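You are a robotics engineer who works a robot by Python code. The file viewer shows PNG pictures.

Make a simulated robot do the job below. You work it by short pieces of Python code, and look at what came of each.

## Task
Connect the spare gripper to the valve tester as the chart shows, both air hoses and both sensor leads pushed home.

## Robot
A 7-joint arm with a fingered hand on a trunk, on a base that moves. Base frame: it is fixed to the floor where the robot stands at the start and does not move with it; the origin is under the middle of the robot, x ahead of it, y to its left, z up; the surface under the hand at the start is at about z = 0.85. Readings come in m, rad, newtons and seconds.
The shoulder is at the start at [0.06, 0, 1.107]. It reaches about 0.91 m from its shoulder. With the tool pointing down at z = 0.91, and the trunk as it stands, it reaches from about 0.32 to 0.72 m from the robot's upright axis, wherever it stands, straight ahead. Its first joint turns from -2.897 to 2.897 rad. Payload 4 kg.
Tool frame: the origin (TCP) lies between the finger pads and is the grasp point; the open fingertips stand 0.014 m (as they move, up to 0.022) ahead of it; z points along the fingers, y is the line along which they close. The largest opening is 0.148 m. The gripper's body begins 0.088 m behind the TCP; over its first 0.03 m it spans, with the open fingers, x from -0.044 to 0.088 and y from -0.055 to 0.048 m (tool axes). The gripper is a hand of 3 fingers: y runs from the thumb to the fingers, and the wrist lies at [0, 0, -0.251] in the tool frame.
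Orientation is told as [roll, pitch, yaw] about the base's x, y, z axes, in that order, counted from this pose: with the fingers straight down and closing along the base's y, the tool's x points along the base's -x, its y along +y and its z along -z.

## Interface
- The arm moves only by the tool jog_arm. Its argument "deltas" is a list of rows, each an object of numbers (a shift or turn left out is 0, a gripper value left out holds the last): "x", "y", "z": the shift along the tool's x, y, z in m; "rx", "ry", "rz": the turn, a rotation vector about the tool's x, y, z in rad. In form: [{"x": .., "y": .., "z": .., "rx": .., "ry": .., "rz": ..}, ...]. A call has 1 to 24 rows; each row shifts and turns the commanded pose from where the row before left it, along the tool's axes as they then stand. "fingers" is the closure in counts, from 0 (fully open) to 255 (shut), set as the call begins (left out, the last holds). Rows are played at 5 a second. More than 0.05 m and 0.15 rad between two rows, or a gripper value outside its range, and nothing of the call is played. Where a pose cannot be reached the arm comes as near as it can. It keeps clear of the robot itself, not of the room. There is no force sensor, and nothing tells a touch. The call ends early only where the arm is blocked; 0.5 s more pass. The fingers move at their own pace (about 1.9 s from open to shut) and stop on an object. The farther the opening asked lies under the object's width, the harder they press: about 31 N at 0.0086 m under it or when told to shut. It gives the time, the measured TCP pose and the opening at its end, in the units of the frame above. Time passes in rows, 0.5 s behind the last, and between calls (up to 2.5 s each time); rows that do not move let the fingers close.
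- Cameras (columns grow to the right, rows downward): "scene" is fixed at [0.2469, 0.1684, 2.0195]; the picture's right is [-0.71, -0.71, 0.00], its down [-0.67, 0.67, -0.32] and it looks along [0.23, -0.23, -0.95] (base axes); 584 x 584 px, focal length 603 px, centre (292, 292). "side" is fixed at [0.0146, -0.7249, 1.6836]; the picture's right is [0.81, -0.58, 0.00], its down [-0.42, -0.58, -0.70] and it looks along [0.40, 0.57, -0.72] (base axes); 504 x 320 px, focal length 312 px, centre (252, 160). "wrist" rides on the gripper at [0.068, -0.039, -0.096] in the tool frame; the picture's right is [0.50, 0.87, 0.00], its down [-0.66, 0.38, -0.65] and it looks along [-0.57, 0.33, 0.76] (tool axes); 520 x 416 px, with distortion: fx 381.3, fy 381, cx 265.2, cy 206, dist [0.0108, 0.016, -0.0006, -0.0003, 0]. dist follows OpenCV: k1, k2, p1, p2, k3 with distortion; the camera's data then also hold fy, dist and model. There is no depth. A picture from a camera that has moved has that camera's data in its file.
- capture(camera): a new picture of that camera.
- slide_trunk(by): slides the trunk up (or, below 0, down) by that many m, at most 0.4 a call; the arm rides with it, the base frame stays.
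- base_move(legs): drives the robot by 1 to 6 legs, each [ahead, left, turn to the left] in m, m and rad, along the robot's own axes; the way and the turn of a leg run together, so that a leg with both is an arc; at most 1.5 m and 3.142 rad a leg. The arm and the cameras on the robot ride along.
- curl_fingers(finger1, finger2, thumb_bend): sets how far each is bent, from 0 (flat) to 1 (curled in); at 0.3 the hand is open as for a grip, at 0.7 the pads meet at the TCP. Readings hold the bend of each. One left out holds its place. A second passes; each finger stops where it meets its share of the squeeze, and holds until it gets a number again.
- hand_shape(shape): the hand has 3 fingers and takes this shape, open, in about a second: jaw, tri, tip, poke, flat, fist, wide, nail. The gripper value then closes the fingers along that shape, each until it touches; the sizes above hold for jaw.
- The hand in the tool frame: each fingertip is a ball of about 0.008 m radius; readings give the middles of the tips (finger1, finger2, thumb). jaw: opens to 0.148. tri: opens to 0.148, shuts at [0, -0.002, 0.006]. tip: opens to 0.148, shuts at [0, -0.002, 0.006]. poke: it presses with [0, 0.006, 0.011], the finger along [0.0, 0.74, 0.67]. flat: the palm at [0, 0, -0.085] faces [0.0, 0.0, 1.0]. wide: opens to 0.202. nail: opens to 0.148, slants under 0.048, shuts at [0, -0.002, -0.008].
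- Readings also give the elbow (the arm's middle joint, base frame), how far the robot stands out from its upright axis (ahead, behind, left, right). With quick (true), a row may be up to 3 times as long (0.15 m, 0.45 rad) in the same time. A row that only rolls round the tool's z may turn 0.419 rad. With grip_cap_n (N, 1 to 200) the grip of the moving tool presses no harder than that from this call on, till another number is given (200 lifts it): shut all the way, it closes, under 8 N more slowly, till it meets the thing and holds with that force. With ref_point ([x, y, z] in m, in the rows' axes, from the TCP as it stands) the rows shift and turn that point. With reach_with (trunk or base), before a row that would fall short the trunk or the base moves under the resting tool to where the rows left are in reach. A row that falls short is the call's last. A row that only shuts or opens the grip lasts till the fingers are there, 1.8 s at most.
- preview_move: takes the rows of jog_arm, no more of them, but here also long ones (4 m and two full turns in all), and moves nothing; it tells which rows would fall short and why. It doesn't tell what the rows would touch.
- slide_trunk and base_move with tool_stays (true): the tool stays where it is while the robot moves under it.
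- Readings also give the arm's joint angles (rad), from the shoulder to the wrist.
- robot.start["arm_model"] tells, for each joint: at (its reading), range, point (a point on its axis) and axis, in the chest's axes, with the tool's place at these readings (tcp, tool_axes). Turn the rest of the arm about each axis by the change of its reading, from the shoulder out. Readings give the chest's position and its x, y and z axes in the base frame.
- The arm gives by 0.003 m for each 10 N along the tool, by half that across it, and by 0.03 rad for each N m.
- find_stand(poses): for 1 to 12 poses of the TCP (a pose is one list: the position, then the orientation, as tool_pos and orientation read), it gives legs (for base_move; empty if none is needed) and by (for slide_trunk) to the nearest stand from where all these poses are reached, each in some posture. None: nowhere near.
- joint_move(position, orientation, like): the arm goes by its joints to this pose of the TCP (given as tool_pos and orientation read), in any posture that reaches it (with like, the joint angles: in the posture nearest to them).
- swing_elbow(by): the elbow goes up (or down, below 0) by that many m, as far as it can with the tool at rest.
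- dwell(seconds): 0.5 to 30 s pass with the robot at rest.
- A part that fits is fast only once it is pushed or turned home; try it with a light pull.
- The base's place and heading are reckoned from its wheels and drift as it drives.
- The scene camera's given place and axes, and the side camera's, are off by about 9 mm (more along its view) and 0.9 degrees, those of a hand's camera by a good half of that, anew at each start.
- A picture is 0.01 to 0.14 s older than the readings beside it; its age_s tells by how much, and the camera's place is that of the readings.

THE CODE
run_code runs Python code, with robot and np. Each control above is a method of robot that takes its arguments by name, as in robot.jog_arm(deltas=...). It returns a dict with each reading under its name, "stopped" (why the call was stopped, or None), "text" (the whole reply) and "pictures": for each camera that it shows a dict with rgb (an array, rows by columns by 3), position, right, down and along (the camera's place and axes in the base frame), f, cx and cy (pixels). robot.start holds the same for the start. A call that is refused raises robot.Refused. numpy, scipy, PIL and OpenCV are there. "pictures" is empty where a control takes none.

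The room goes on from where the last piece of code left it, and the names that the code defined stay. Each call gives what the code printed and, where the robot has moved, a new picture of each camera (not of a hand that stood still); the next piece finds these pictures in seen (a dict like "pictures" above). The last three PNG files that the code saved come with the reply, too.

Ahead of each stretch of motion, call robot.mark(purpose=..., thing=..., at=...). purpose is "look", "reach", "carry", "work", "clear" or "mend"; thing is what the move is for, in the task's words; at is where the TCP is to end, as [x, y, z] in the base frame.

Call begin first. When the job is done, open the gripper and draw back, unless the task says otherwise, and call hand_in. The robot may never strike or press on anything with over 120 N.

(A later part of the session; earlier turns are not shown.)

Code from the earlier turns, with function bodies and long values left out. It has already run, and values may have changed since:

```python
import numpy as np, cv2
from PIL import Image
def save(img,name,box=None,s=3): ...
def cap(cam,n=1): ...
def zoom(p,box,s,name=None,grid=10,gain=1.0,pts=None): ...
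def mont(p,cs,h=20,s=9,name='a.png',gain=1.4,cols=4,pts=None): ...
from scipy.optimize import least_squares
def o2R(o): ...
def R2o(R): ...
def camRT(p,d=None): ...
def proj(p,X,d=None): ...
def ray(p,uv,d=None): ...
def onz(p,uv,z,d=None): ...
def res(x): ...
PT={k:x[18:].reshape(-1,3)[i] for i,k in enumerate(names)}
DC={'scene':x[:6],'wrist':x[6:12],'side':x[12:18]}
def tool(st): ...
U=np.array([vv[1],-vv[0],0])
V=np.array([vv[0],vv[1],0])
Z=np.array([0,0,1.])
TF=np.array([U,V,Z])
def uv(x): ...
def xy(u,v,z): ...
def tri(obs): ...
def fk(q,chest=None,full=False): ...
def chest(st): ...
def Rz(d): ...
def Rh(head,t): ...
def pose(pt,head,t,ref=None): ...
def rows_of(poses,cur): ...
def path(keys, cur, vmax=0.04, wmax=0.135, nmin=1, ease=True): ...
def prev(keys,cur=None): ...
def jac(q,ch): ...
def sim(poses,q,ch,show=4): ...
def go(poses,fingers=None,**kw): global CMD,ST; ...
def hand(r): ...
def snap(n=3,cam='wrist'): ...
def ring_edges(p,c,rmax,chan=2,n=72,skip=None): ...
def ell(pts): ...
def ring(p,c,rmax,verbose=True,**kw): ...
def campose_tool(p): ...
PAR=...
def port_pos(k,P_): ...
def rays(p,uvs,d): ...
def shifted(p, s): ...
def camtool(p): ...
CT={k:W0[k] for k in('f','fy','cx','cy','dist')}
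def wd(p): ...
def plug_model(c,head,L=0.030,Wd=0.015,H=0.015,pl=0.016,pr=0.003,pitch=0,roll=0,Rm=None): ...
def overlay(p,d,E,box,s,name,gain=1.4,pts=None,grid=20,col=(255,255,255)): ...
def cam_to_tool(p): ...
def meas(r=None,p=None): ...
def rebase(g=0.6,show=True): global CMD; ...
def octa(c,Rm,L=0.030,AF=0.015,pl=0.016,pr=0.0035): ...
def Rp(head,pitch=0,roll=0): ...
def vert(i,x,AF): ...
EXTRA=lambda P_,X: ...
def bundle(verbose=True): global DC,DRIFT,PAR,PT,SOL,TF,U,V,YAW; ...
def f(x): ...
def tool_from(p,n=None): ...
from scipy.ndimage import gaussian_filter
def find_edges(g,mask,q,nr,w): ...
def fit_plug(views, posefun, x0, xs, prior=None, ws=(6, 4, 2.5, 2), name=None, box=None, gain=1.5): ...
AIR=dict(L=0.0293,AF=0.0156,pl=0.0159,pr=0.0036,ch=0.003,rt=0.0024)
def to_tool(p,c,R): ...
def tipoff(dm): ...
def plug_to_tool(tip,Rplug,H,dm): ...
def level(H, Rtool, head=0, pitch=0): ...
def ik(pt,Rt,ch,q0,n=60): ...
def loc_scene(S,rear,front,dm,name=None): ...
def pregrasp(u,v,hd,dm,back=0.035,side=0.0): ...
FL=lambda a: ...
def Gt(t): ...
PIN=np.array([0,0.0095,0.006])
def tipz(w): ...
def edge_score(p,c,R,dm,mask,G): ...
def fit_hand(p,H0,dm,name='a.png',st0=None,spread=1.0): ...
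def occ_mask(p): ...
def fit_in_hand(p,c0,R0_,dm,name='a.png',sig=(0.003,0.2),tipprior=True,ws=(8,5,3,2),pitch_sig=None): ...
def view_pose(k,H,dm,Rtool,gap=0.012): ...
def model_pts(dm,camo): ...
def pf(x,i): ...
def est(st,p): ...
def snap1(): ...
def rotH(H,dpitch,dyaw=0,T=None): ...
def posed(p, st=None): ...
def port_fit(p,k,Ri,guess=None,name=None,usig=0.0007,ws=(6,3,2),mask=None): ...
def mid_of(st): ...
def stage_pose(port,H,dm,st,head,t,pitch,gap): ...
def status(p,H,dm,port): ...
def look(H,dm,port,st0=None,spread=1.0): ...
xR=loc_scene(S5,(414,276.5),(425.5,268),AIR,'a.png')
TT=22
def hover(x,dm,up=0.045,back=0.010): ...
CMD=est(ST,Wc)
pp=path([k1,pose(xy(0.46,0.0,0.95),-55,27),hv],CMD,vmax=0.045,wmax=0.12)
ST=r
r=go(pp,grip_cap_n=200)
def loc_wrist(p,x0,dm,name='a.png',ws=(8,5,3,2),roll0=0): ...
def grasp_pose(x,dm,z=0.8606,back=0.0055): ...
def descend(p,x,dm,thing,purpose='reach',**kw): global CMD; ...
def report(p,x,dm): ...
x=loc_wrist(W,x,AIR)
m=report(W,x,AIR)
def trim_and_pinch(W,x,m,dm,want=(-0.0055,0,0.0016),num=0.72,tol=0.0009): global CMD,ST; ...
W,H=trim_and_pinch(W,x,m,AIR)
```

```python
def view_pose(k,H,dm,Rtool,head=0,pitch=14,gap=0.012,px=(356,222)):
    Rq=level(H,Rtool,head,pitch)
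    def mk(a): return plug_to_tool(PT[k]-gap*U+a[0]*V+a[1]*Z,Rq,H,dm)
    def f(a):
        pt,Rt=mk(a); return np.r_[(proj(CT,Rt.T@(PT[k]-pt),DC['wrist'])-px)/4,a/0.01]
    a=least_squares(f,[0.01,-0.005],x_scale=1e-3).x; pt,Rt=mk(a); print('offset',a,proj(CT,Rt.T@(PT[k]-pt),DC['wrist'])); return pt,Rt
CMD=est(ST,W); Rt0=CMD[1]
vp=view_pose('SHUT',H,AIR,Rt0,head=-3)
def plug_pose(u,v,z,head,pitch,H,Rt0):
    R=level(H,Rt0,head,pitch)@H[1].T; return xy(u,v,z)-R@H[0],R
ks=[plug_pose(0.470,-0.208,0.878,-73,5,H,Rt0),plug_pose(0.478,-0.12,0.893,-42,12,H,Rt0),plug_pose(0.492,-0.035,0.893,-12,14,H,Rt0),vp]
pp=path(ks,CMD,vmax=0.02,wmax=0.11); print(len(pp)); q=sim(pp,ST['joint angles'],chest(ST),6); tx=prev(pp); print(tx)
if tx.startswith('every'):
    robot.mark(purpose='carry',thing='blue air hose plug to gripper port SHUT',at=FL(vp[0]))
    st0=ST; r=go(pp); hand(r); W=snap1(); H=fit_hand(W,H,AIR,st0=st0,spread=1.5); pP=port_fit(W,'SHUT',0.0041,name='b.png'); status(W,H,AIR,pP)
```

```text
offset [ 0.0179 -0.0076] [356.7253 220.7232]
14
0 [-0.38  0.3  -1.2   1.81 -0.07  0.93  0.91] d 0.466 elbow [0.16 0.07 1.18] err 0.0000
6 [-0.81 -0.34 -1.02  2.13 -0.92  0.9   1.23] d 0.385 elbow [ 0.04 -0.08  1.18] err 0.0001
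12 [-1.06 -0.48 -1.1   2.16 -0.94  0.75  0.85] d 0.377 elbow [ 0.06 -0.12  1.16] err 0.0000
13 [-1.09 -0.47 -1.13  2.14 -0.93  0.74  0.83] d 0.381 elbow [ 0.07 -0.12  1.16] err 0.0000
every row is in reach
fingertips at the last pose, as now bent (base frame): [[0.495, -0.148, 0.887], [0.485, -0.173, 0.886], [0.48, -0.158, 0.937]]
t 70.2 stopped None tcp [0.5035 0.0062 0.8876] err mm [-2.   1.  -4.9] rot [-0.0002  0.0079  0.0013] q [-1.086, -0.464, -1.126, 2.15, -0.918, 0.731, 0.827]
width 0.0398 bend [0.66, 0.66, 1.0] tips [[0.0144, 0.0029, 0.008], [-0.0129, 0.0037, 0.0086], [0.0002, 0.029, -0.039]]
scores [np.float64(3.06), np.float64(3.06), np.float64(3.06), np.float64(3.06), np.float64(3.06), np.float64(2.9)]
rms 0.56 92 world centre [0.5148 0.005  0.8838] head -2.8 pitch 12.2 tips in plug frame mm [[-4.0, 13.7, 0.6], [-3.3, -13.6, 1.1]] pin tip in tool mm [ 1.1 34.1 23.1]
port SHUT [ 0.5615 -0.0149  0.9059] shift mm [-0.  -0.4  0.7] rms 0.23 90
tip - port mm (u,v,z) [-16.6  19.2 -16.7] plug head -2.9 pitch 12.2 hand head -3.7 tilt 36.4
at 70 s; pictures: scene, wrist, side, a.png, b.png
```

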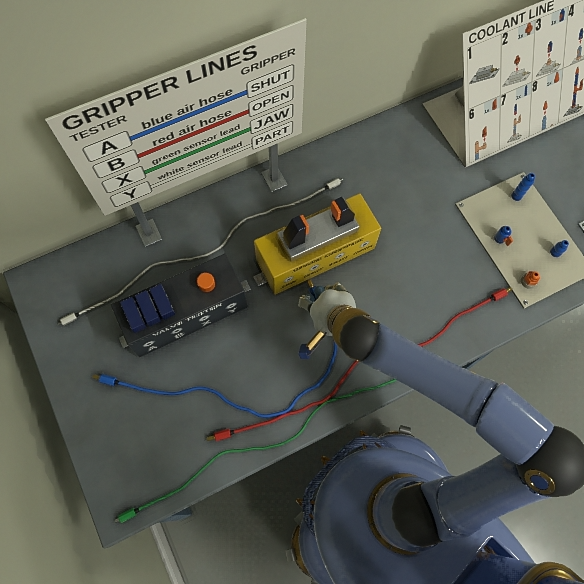

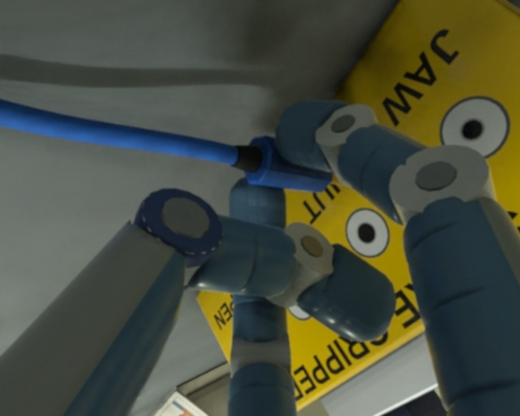

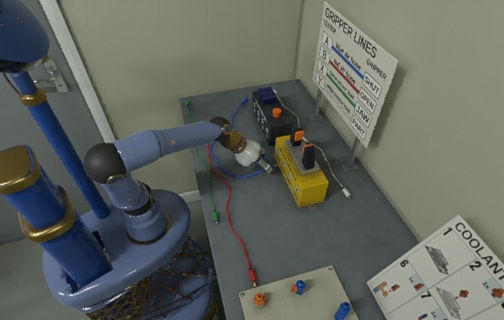

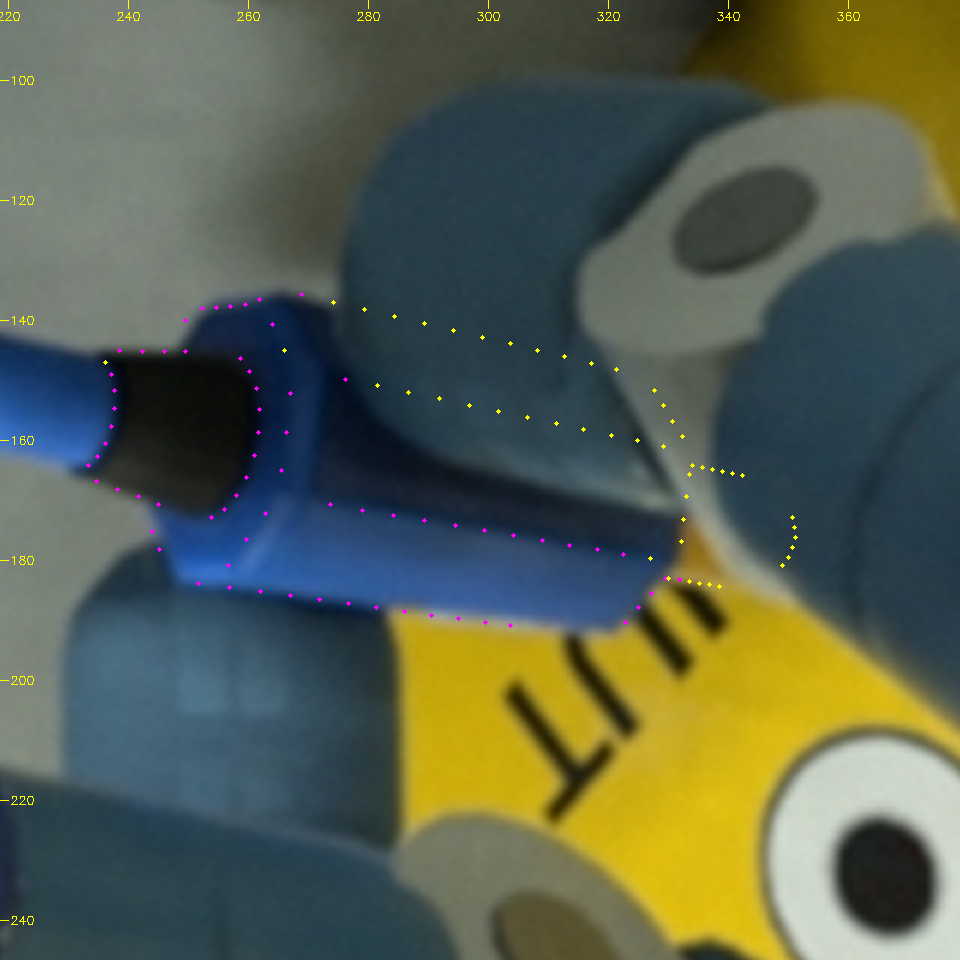

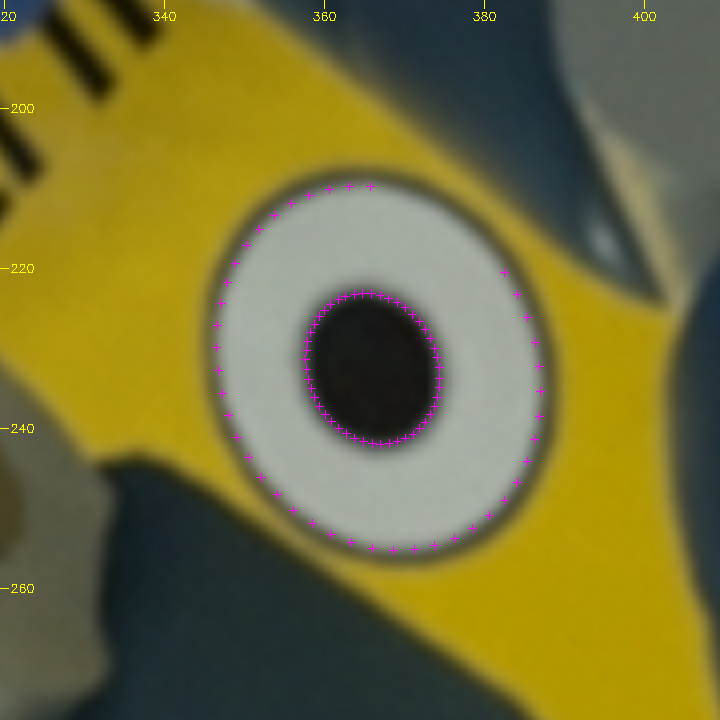

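```python
def aim(port,H,dm,Rtool,gap,head=0,pitch=0,dv=0,dz=0): return plug_to_tool(port-gap*U+dv*V+dz*Z,level(H,Rtool,head,pitch),H,dm)
CMD=est(ST,W); a=aim(pP,H,AIR,CMD[1],0.005,0,3)
robot.mark(purpose='carry',thing='blue air hose plug to gripper port SHUT',at=FL(a[0]))
st0=ST; r=go(path([a],CMD,vmax=0.008,wmax=0.05)); hand(r)
W,H=look(H,AIR,pP,st0)
```

```text
t 71.6 stopped None tcp [ 0.5164 -0.0157  0.9132] err mm [ 0.8 -0.3  2.4] rot [ 0.0033 -0.0065  0.0025] q [-1.292, -0.532, -1.297, 1.902, -0.756, 0.993, 0.548]
width 0.0397 bend [0.66, 0.66, 1.0] tips [[0.0144, 0.0029, 0.008], [-0.0127, 0.0015, 0.0082], [0.0002, 0.029, -0.039]]
scores [np.float64(3.11), np.float64(3.11), np.float64(3.11), np.float64(3.11), np.float64(3.1), np.float64(3.1)]
rms 0.57 96 world centre [ 0.5268 -0.0143  0.9065] head -1.9 pitch 6.2 tips in plug frame mm [[-4.6, 13.8, 0.5], [-5.2, -13.3, 0.9]] pin tip in tool mm [-0.1 35.  21.6]
tip - port mm (u,v,z) [-4.1 -0.7  3.4] plug head -1.8 pitch 6.2 hand head -0.7 tilt 27.5
at 72 s; pictures: scene, wrist, side, b.png, a.png
```

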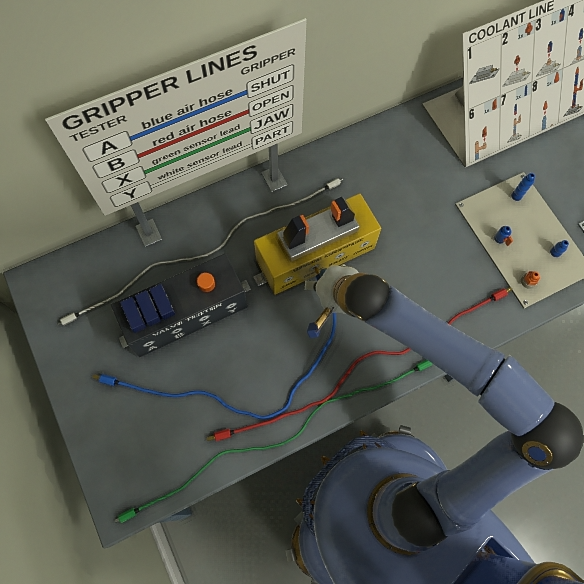

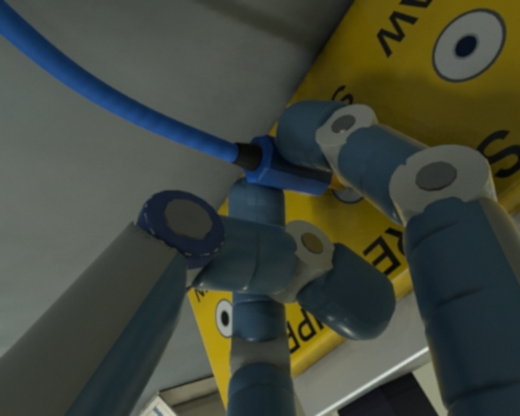

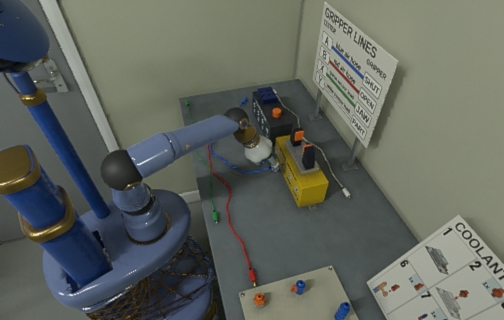

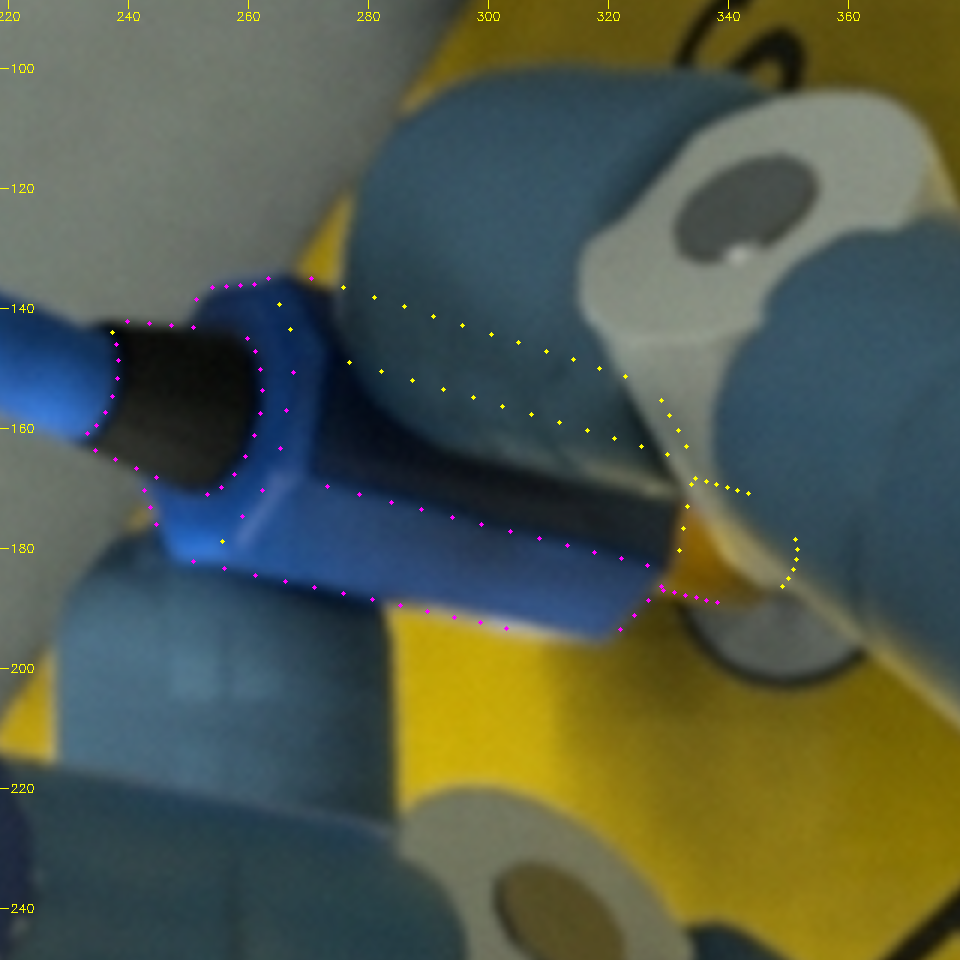

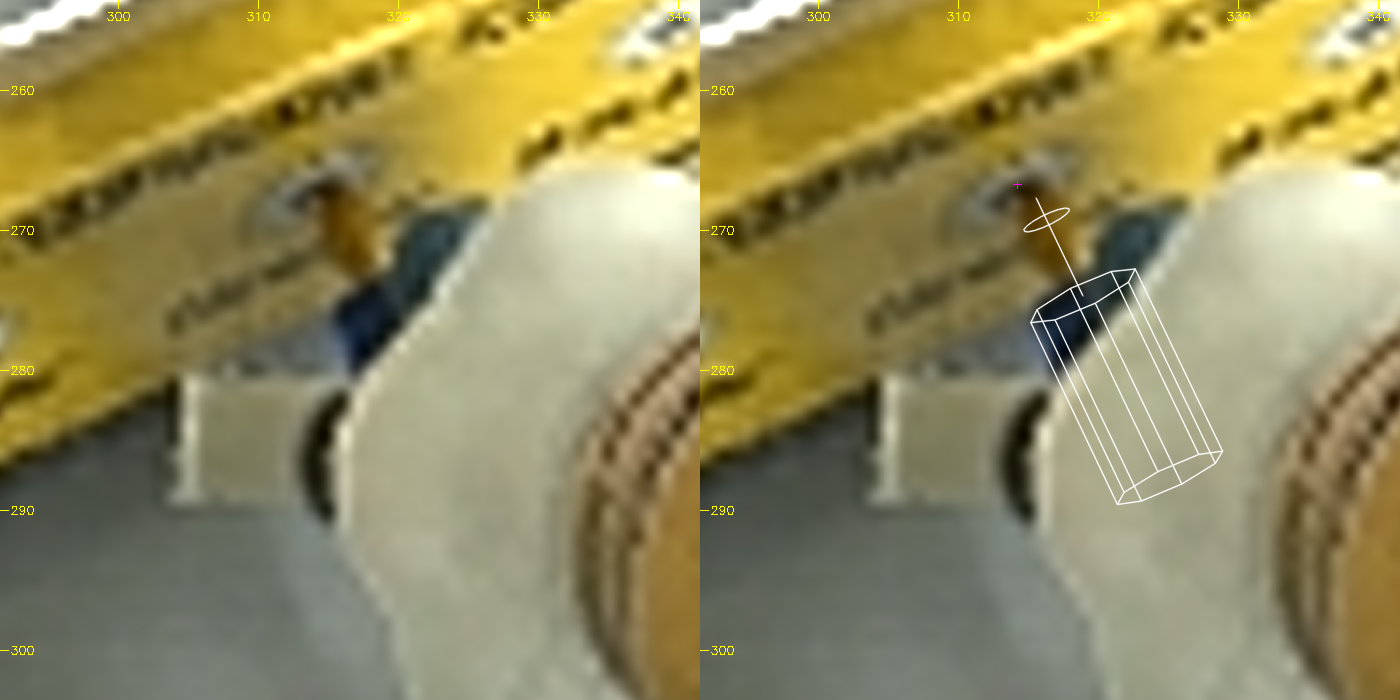

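```python
pJ=port_fit(W,'JAW',0.0028,name='c.png')
pP2=(pP+pJ-PAR['sp']*V)/2; W=snap1(); H=fit_in_hand(W,*H,AIR,name=None,ws=(4,2.5,2)); status(W,H,AIR,pP2)
CMD=est(ST,W); Rt0=CMD[1]
ks=[aim(pP2,H,AIR,Rt0,0.0035,-0.5,3,dz=0.0005),aim(pP2,H,AIR,Rt0,0.002,0,1.5,dz=-0.0003)]+[aim(pP2,H,AIR,Rt0,g_,0,1,dz=-0.0003) for g_ in (0.001,-0.001,-0.003,-0.005,-0.007)]
robot.mark(purpose='work',thing='blue air hose plug into gripper port SHUT',at=FL(ks[-1][0]))
st0=ST; r=go(ks); hand(r)
W,H=look(H,AIR,pP2,st0)
```

```text
port JAW [0.5612 0.0424 0.9066] shift mm [-0.3 -1.   1.4] rms 0.85 96
rms 0.60 98 world centre [ 0.5268 -0.0143  0.9064] head -1.8 pitch 6.2 tips in plug frame mm [[-4.6, 13.8, 0.6], [-5.2, -13.3, 0.8]] pin tip in tool mm [-0.1 35.  21.6]
tip - port mm (u,v,z) [-4.  -0.4  3. ] plug head -1.8 pitch 6.3 hand head -0.7 tilt 27.5
t 73.3 stopped None tcp [ 0.5268 -0.0157  0.9126] err mm [-1.   0.3 -0.1] rot [-0.0045  0.0028  0.0004] q [-1.471, -0.55, -1.445, 1.765, -0.712, 1.119, 0.463]
width 0.0408 bend [0.67, 0.68, 1.0] tips [[0.0141, -0.0001, 0.0079], [-0.0132, 0.0005, 0.0074], [0.0002, 0.029, -0.039]]
scores [np.float64(3.05), np.float64(3.05), np.float64(3.05), np.float64(3.05), np.float64(3.05), np.float64(3.05)]
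rms 0.58 96 world centre [ 0.5345 -0.0161  0.9044] head 1.8 pitch 4.5 tips in plug frame mm [[-4.3, 13.8, 0.9], [-4.2, -13.4, 2.4]] pin tip in tool mm [ 0.6 32.9 19.7]
tip - port mm (u,v,z) [ 3.7  0.6 -0. ] plug head 1.7 pitch 4.5 hand head 1.1 tilt 22.1
at 73 s; pictures: scene, wrist, side, c.png, b.png, a.png
```

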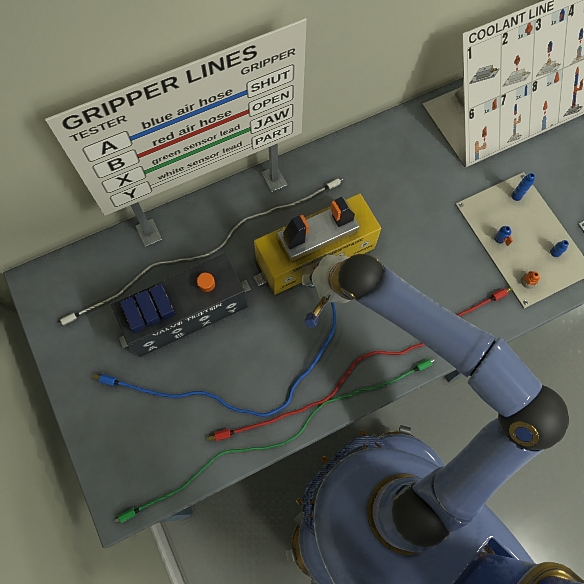

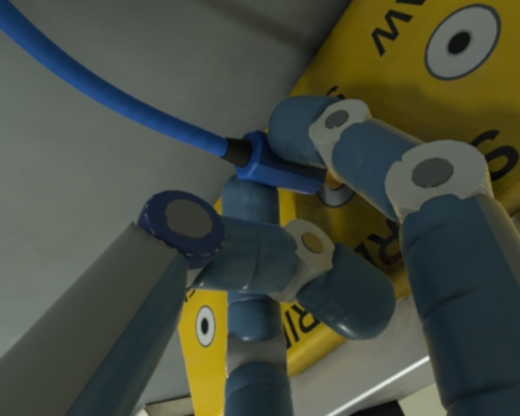

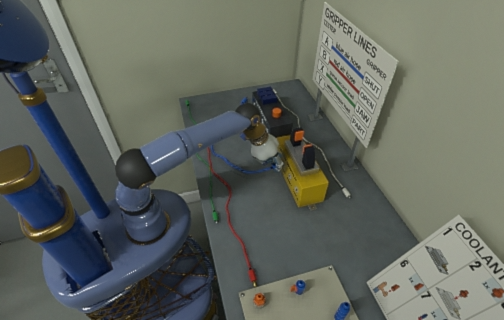

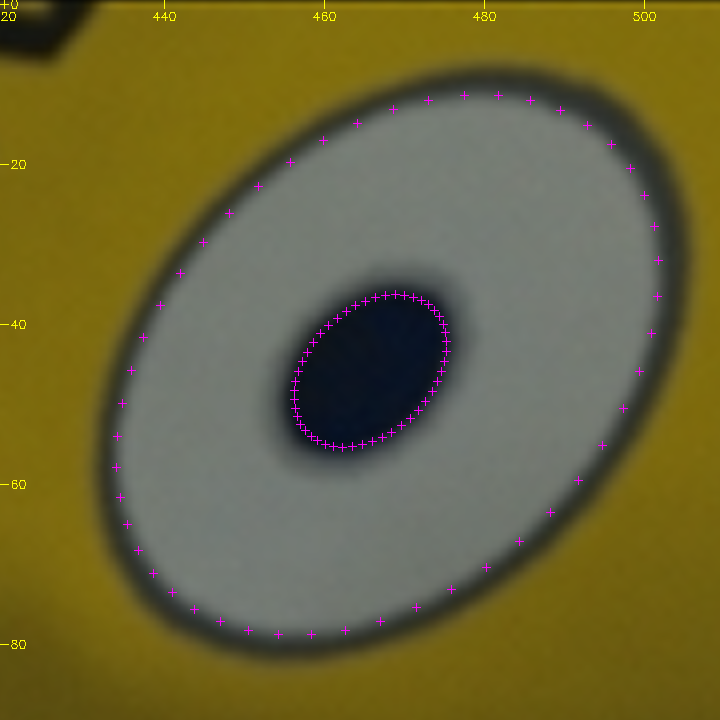

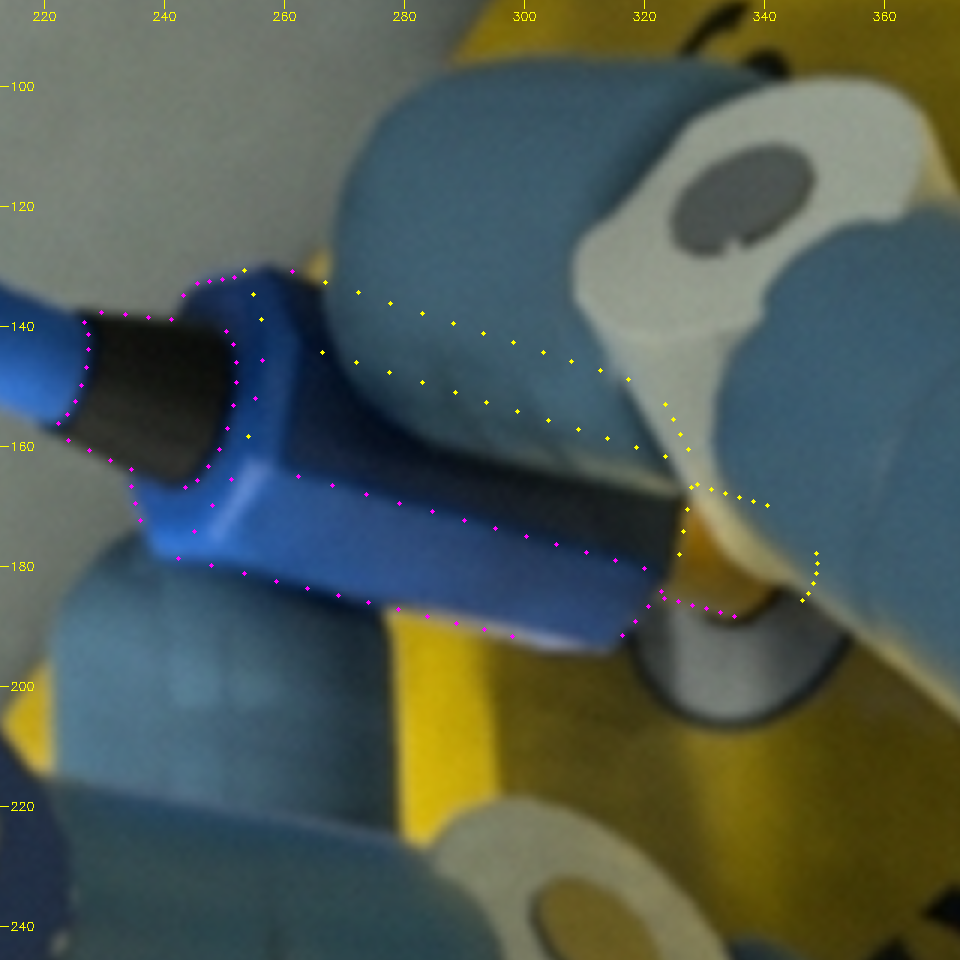

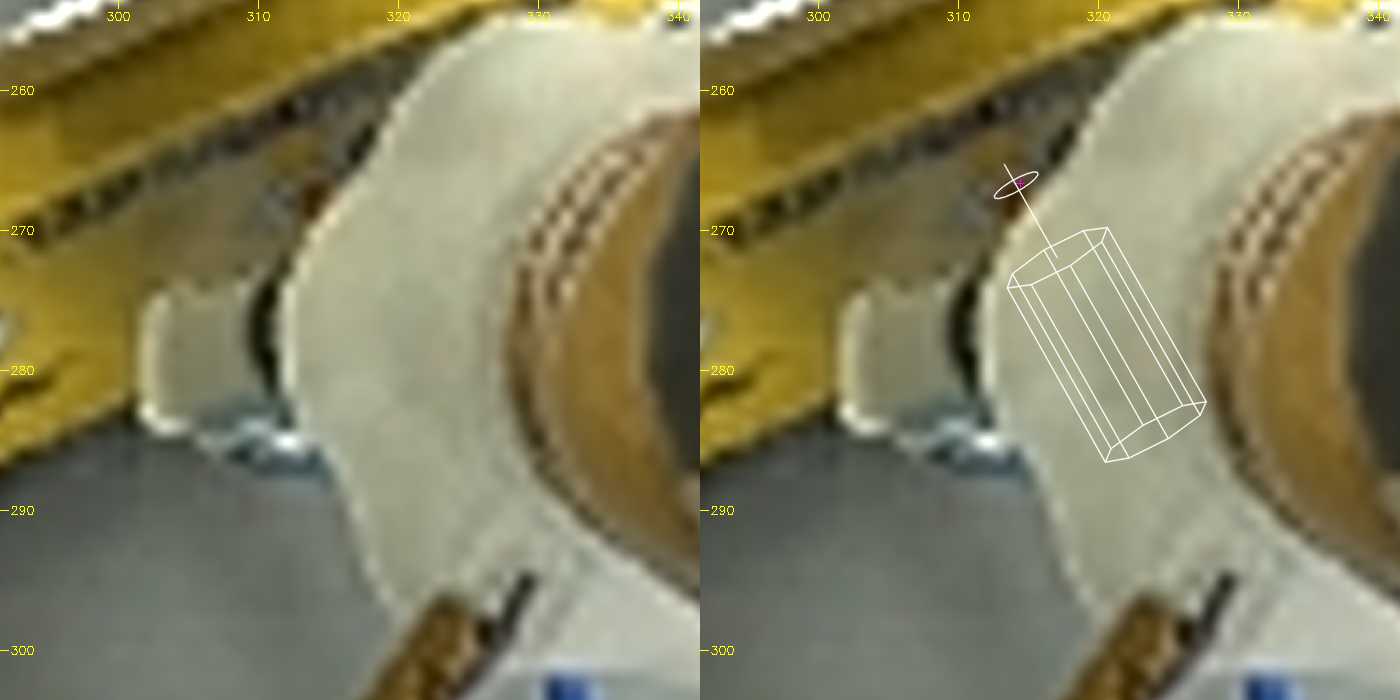

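```python
CMD=est(ST,W); p0,Rr=CMD
ks=[(p0+U*a+Z*b+V*c,Rr) for a,b,c in ((0.0015,0.0012,0.0002),(0.004,0.002,0.0004),(0.007,0.002,0.0004),(0.010,0.002,0.0004),(0.013,0.002,0.0004),(0.015,0.002,0.0004))]
robot.mark(purpose='work',thing='blue air hose plug into gripper port SHUT',at=FL(ks[-1][0]))
st0=ST; r=go(ks); hand(r)
W,H=look(H,AIR,pP2,st0)
```

```text
t 75.0 stopped None tcp [ 0.5406 -0.0158  0.9153] err mm [-1.6 -0.2  1.1] rot [-0.0013  0.0019 -0.0005] q [-1.548, -0.559, -1.508, 1.709, -0.721, 1.136, 0.454]
width 0.0414 bend [0.68, 0.69, 1.0] tips [[0.0133, -0.0023, 0.0069], [-0.0111, -0.0017, 0.0076], [0.0005, 0.0277, -0.0393]]
scores [np.float64(3.14), np.float64(3.14), np.float64(3.13), np.float64(3.13), np.float64(3.13), np.float64(3.13)]
rms 0.57 98 world centre [ 0.542  -0.015   0.9064] head 1.3 pitch 1.1 tips in plug frame mm [[0.6, 12.3, 1.0], [1.4, -12.1, 1.1]] pin tip in tool mm [ 1.  25.2 18.8]
tip - port mm (u,v,z) [10.5  1.   0.4] plug head 1.2 pitch 1.1 hand head 1.1 tilt 22.0
at 75 s; pictures: scene, wrist, side, b.png, a.png
```

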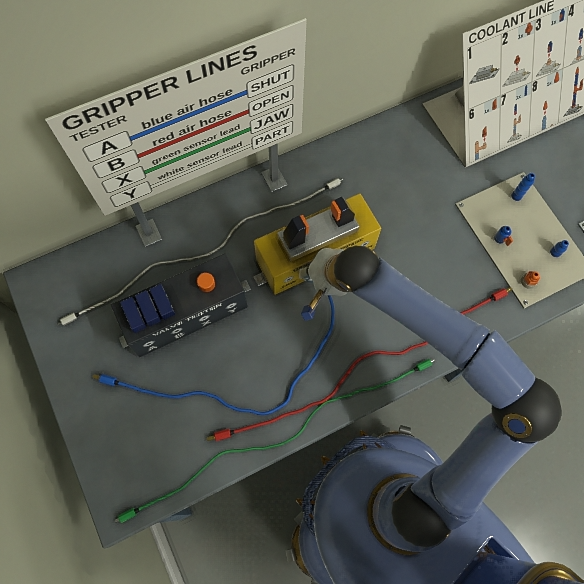

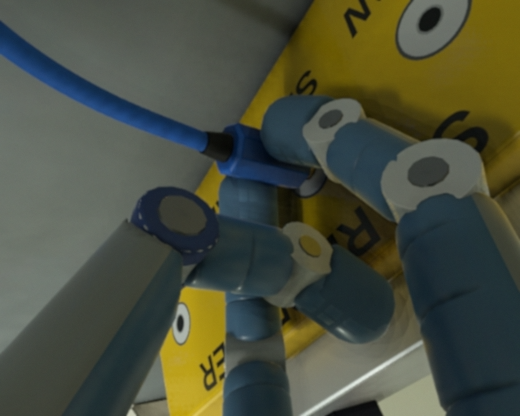

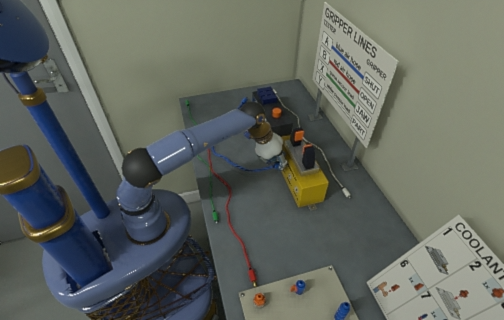

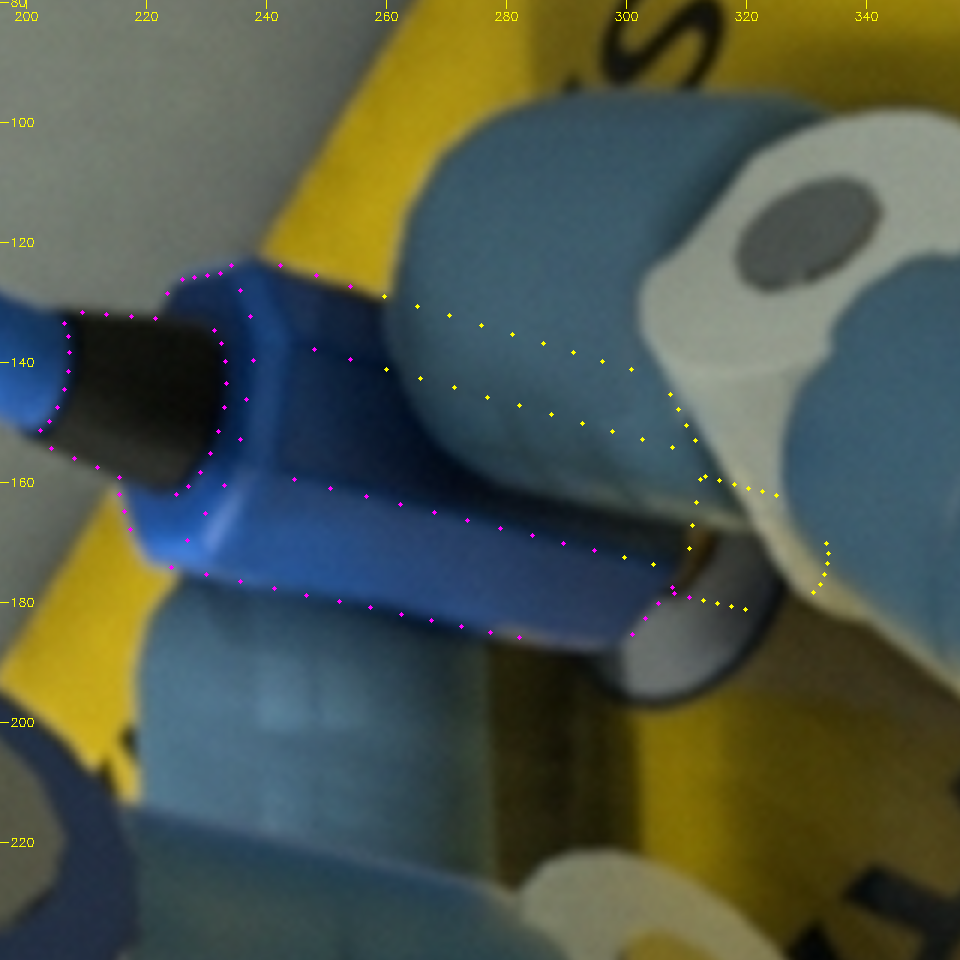

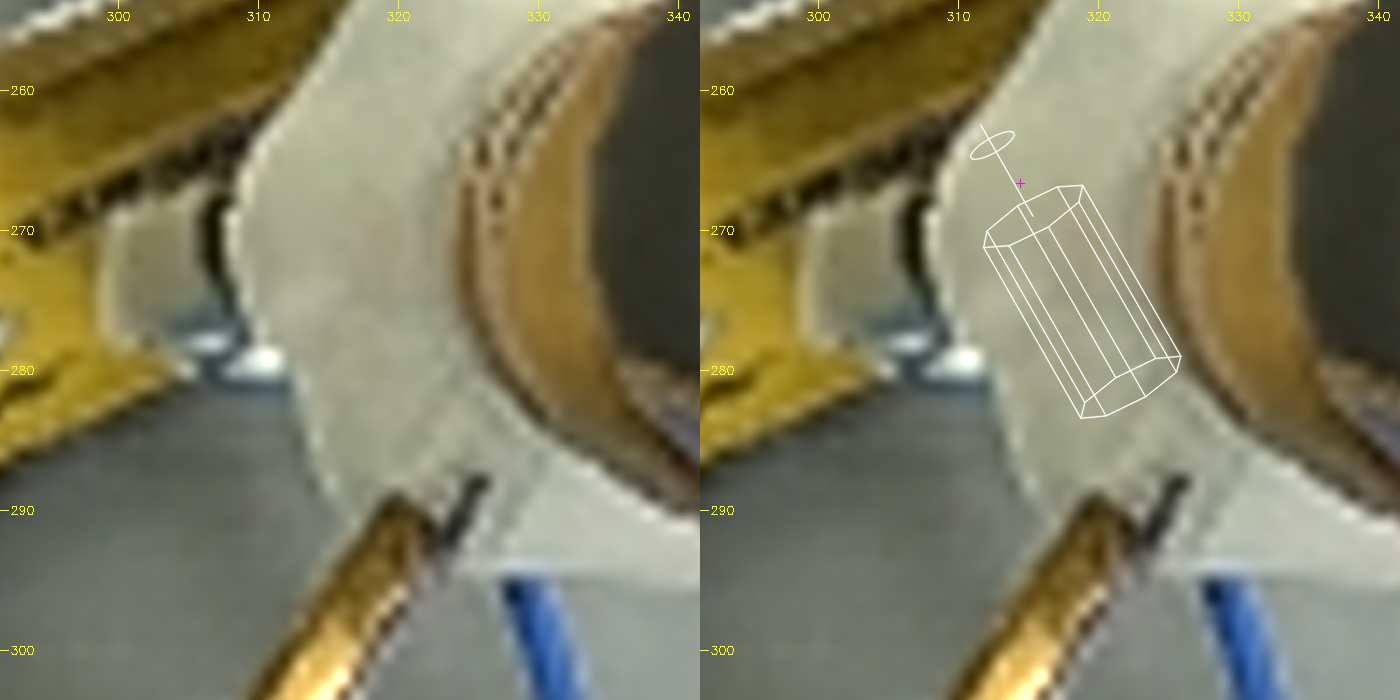

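```python
def rear_pose(port,depth,dm,t=36,behind=0.0115,dz=0.0005):
    return pose(port-U*(dm['pl']-depth+dm['L']+behind)+Z*dz,0,t,ref=np.array([0,0.005,0.007]))
CMD=est(ST,W); rp=rear_pose(pP2,0.0105,AIR)
robot.mark(purpose='work',thing='blue air hose plug, press home in SHUT',at=FL(rp[0]))
r=go([(CMD[0]-0.003*U,CMD[1]),(CMD[0]-0.005*U,CMD[1])]); hand(r)
r=robot.curl_fingers(finger1=0.615,finger2=0.615); ST=r; hand(r)
Wq=snap1()
r=go(path([rp],CMD,vmax=0.01,wmax=0.08)); hand(r)
W=snap1()
def seat_fit(p,port,dm,depth0,name='b.png',ws=(6,4,2.5,2),roll0=None):
    # plug standing in its port: depth, small tilts, and the picture's own pose error
    q=posed(p); best=None
    def pf(x,i):
        R=Rp(x[3],x[4],x[5]); return port+x[1]*V+x[2]*Z+R[:,0]*(x[0]-dm['pl']-dm['L']/2),R,dm
    for d0 in depth0+np.array([-0.003,0,0.003]):
        for ro in ((-15,0,15) if roll0 is None else (roll0,)):
            x,sd,rms,n=fit_plug([(p,q,DC['wrist'],occ_mask(p))],pf,[d0,0,0,0,0,ro],[1e-3]*3+[1,1,1],prior=lambda x:[x[1]/0.002,x[2]/0.002,x[3]/8,x[4]/8]*9,ws=ws)
            pt,Rt=est(p['st'],p); c,R,_=pf(x,0); g=gaussian_filter(p['rgbf'],(0.7,0.7,0)); s=edge_score(p,Rt.T@(c-pt),Rt.T@R,dm,occ_mask(p),(np.gradient(g,axis=1),np.gradient(g,axis=0)))
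            if best is None or s>best[0]: best=(s,x)
    x,sd,rms,n=fit_plug([(p,q,DC['wrist'],occ_mask(p))],pf,best[1],[1e-3]*3+[1,1,1],prior=lambda x:[x[1]/0.002,x[2]/0.002,x[3]/8,x[4]/8]*9,ws=(2,2),name=name)
    print('depth mm %.1f of %.1f'%(x[0]*1e3,dm['pl']*1e3),'dv,dz',np.round(x[1:3]*1e3,1),'head,pitch,roll',np.round(x[3:],1),'rms %.2f'%rms,n,'score %.2f'%best[0]); return x
xs=seat_fit(W,pP2,AIR,0.0105)
```

```text
t 75.8 stopped None tcp [ 0.538  -0.0151  0.9147] err mm [1.5 0.8 0.1] rot [-0.0002 -0.0039 -0.0013] q [-1.529, -0.567, -1.478, 1.726, -0.735, 1.138, 0.471]
width 0.0395 bend [0.67, 0.68, 1.0] tips [[0.0131, 0.0005, 0.0074], [-0.0114, -0.0001, 0.0072], [-0.0004, 0.0277, -0.0379]]
width 0.0377 bend [0.61, 0.61, 1.0] tips [[0.0215, 0.0117, 0.0054], [-0.0206, 0.0109, 0.0053], [-0.0004, 0.0283, -0.0381]]
t 78.5 stopped None tcp [ 0.5092 -0.0144  0.9093] err mm [ 2.3  0.8 -0.2] rot [-0.002  -0.0017  0.0007] q [-1.087, -0.536, -1.138, 2.073, -0.869, 0.799, 0.648]
width 0.0367 bend [0.61, 0.61, 1.0] tips [[0.0213, 0.0121, 0.0055], [-0.0224, 0.0126, 0.0053], [-0.0001, 0.0278, -0.0384]]
depth mm 11.3 of 15.9 dv,dz [-0.1 -0.4] head,pitch,roll [-0.5  1.3  0.8] rms 0.44 111 score 3.04
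at 79 s; pictures: scene, wrist, side, b.png
```

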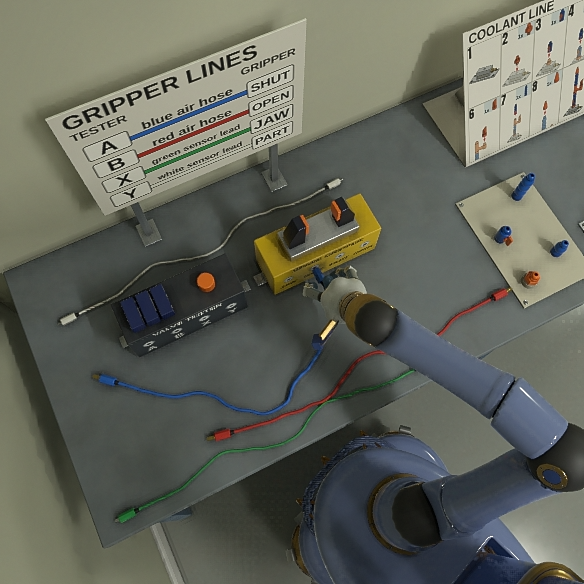

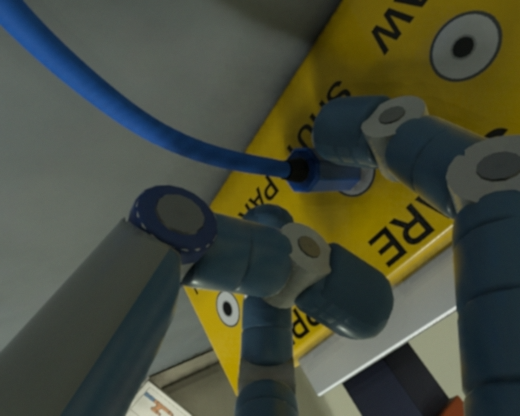

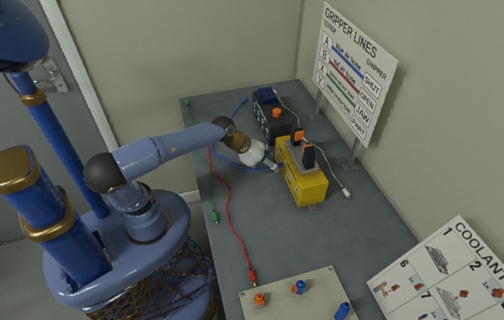

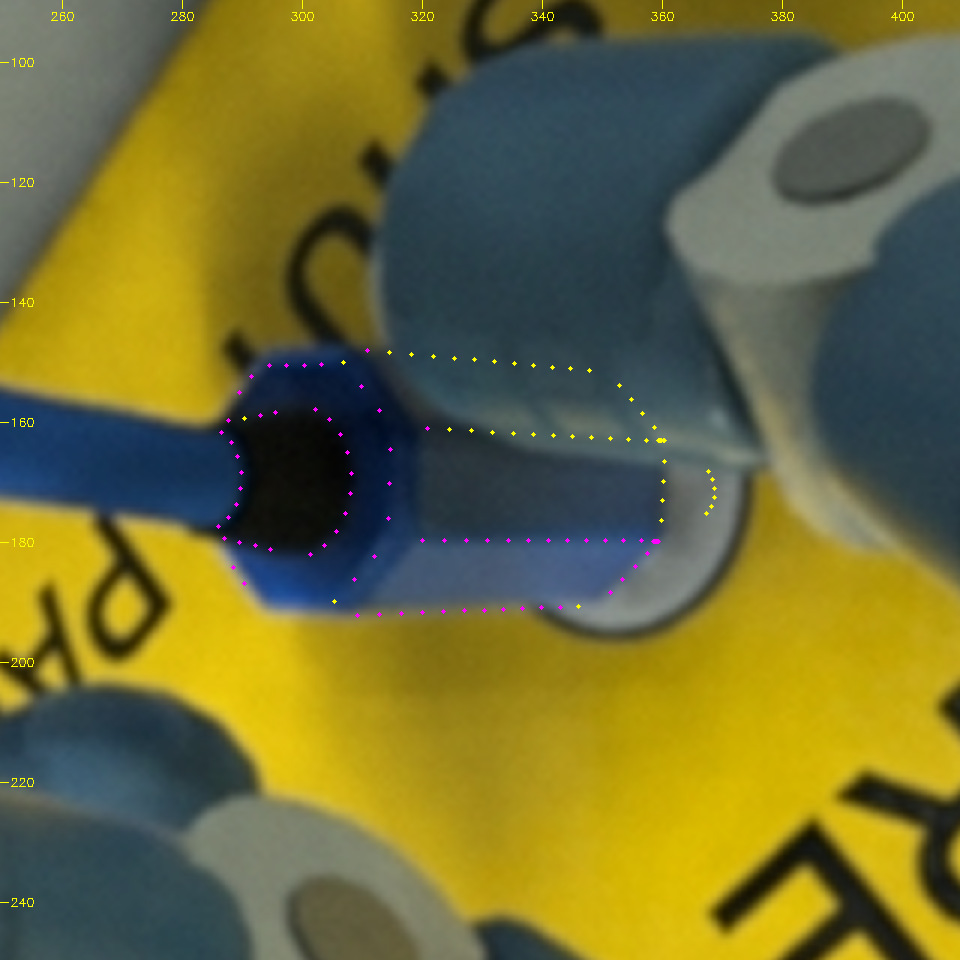

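```python
r=robot.curl_fingers(finger1=0.71,finger2=0.71); ST=r; hand(r)
W=snap1(); CMD=est(ST,W); p0,Rr=CMD; T=np.array(ST['fingertips'])[:2]; print('tips - port',np.round((p0+T@Rr.T-pP2)@TF.T*1e3,1))
m=uv(p0+Rr@mid_of(ST)-pP2); side=np.array([0,-m[1],-m[2]]); side=np.clip(side,-0.002,0.002)
ks=[(p0+U*a+TF.T@side,Rr) for a in (0.002,0.005,0.008,0.011,0.013)]
robot.mark(purpose='work',thing='blue air hose plug, press home in SHUT',at=FL(ks[-1][0]))
r=go(ks); hand(r); W=snap1(); pt,Rt=est(ST,W); T=np.array(ST['fingertips'])[:2]; print('tips - port',np.round((pt+T@Rt.T-pP2)@TF.T*1e3,1))
xs=seat_fit(W,pP2,AIR,0.014)
```

```text
width 0.0389 bend [0.69, 0.69, 1.0] tips [[0.0105, 0.0029, 0.0068], [-0.0083, 0.0025, 0.0073], [0.0001, 0.028, -0.0401]]
tips - port [[-44.3  11.5   0.1]
 [-44.3  -7.3  -0.6]]
t 81.3 stopped None tcp [ 0.5184 -0.0154  0.9103] err mm [-5.4  0.8 -0.1] rot [-0.001   0.0046  0.0007] q [-1.138, -0.522, -1.194, 2.039, -0.853, 0.798, 0.625]
width 0.0393 bend [0.7, 0.7, 1.0] tips [[0.0102, -0.0011, 0.0058], [-0.0089, -0.0008, 0.0048], [-0.0001, 0.0276, -0.0395]]
tips - port [[-40.4  10.   -1.1]
 [-40.7  -9.1  -0.1]]
depth mm 15.6 of 15.9 dv,dz [-0.  -0.1] head,pitch,roll [ 0.8  0.9 -1.6] rms 0.45 47 score 1.91
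at 81 s; pictures: scene, wrist, side, b.png
```

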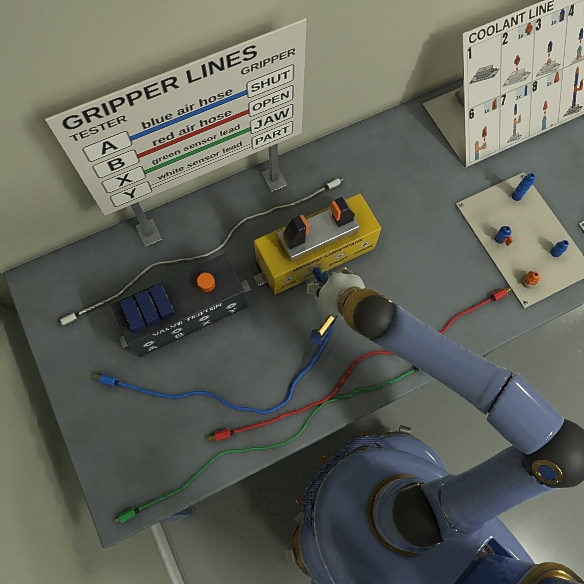

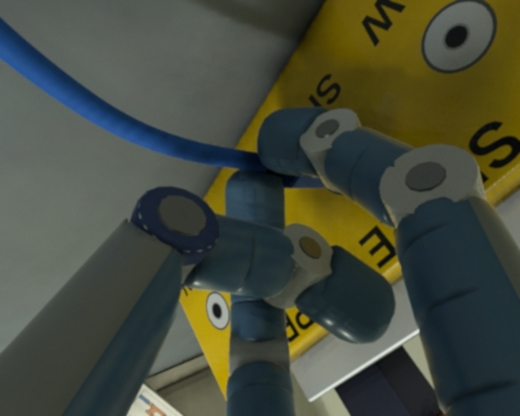

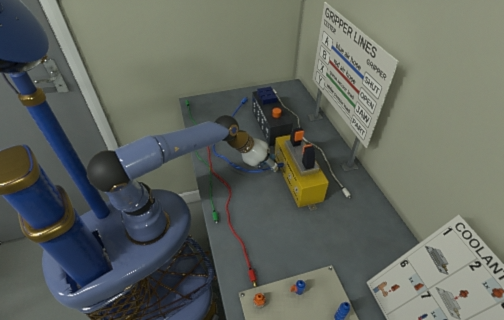

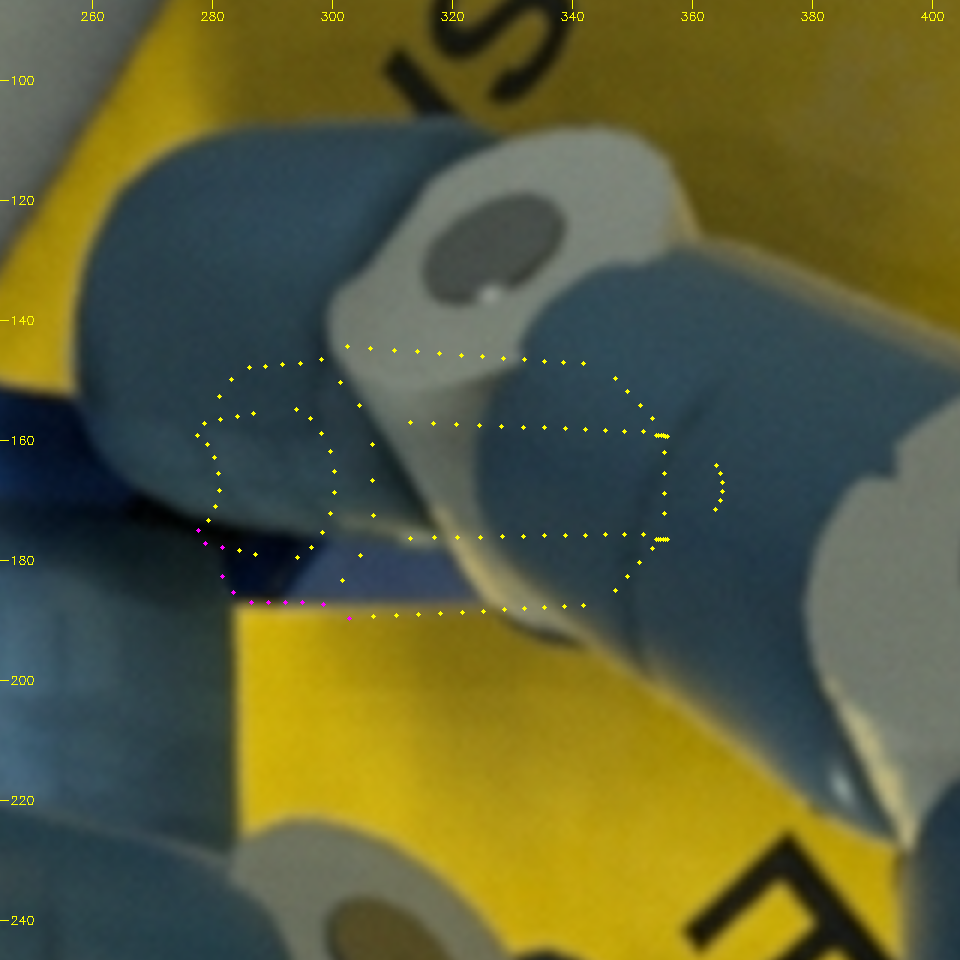

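```python
S6=cap('scene',4)
q=proj(S6,pP2,DC['scene']); bx=(int(q[0])-12,int(q[1])-8,int(q[0])+18,int(q[1])+22)
ims=[zoom(S6,bx,18,None,10,1.6)]
for dep in (0.0113,0.0159):
    E=octa(pP2+U*(dep-AIR['pl']-AIR['L']/2),Rp(0),AIR['L'],AIR['AF'],AIR['pl'],AIR['pr'])[:24]; ims.append(overlay(S6,DC['scene'],E,bx,18,None,1.6,pts=[q],grid=10))
Image.fromarray(np.hstack(ims)).save('a.png')
pJ=port_fit(W,'JAW',0.0028); pS=pJ-PAR['sp']*V
ims=[]
for dep in (0.0113,0.0159):
    E=octa(pS+U*(dep-AIR['pl']-AIR['L']/2),Rp(0),AIR['L'],AIR['AF'],AIR['pl'],AIR['pr'])[:24]; ims.append(overlay(posed(W),DC['wrist'],E,(265,140,365,210),8,None,2.0,grid=10))
Image.fromarray(np.hstack(ims)).save('b.png')
```

```text
port JAW [0.5614 0.043  0.907 ] shift mm [-0.1 -0.5  1.8] rms 0.92 95
at 81 s; pictures: a.png, b.png
```

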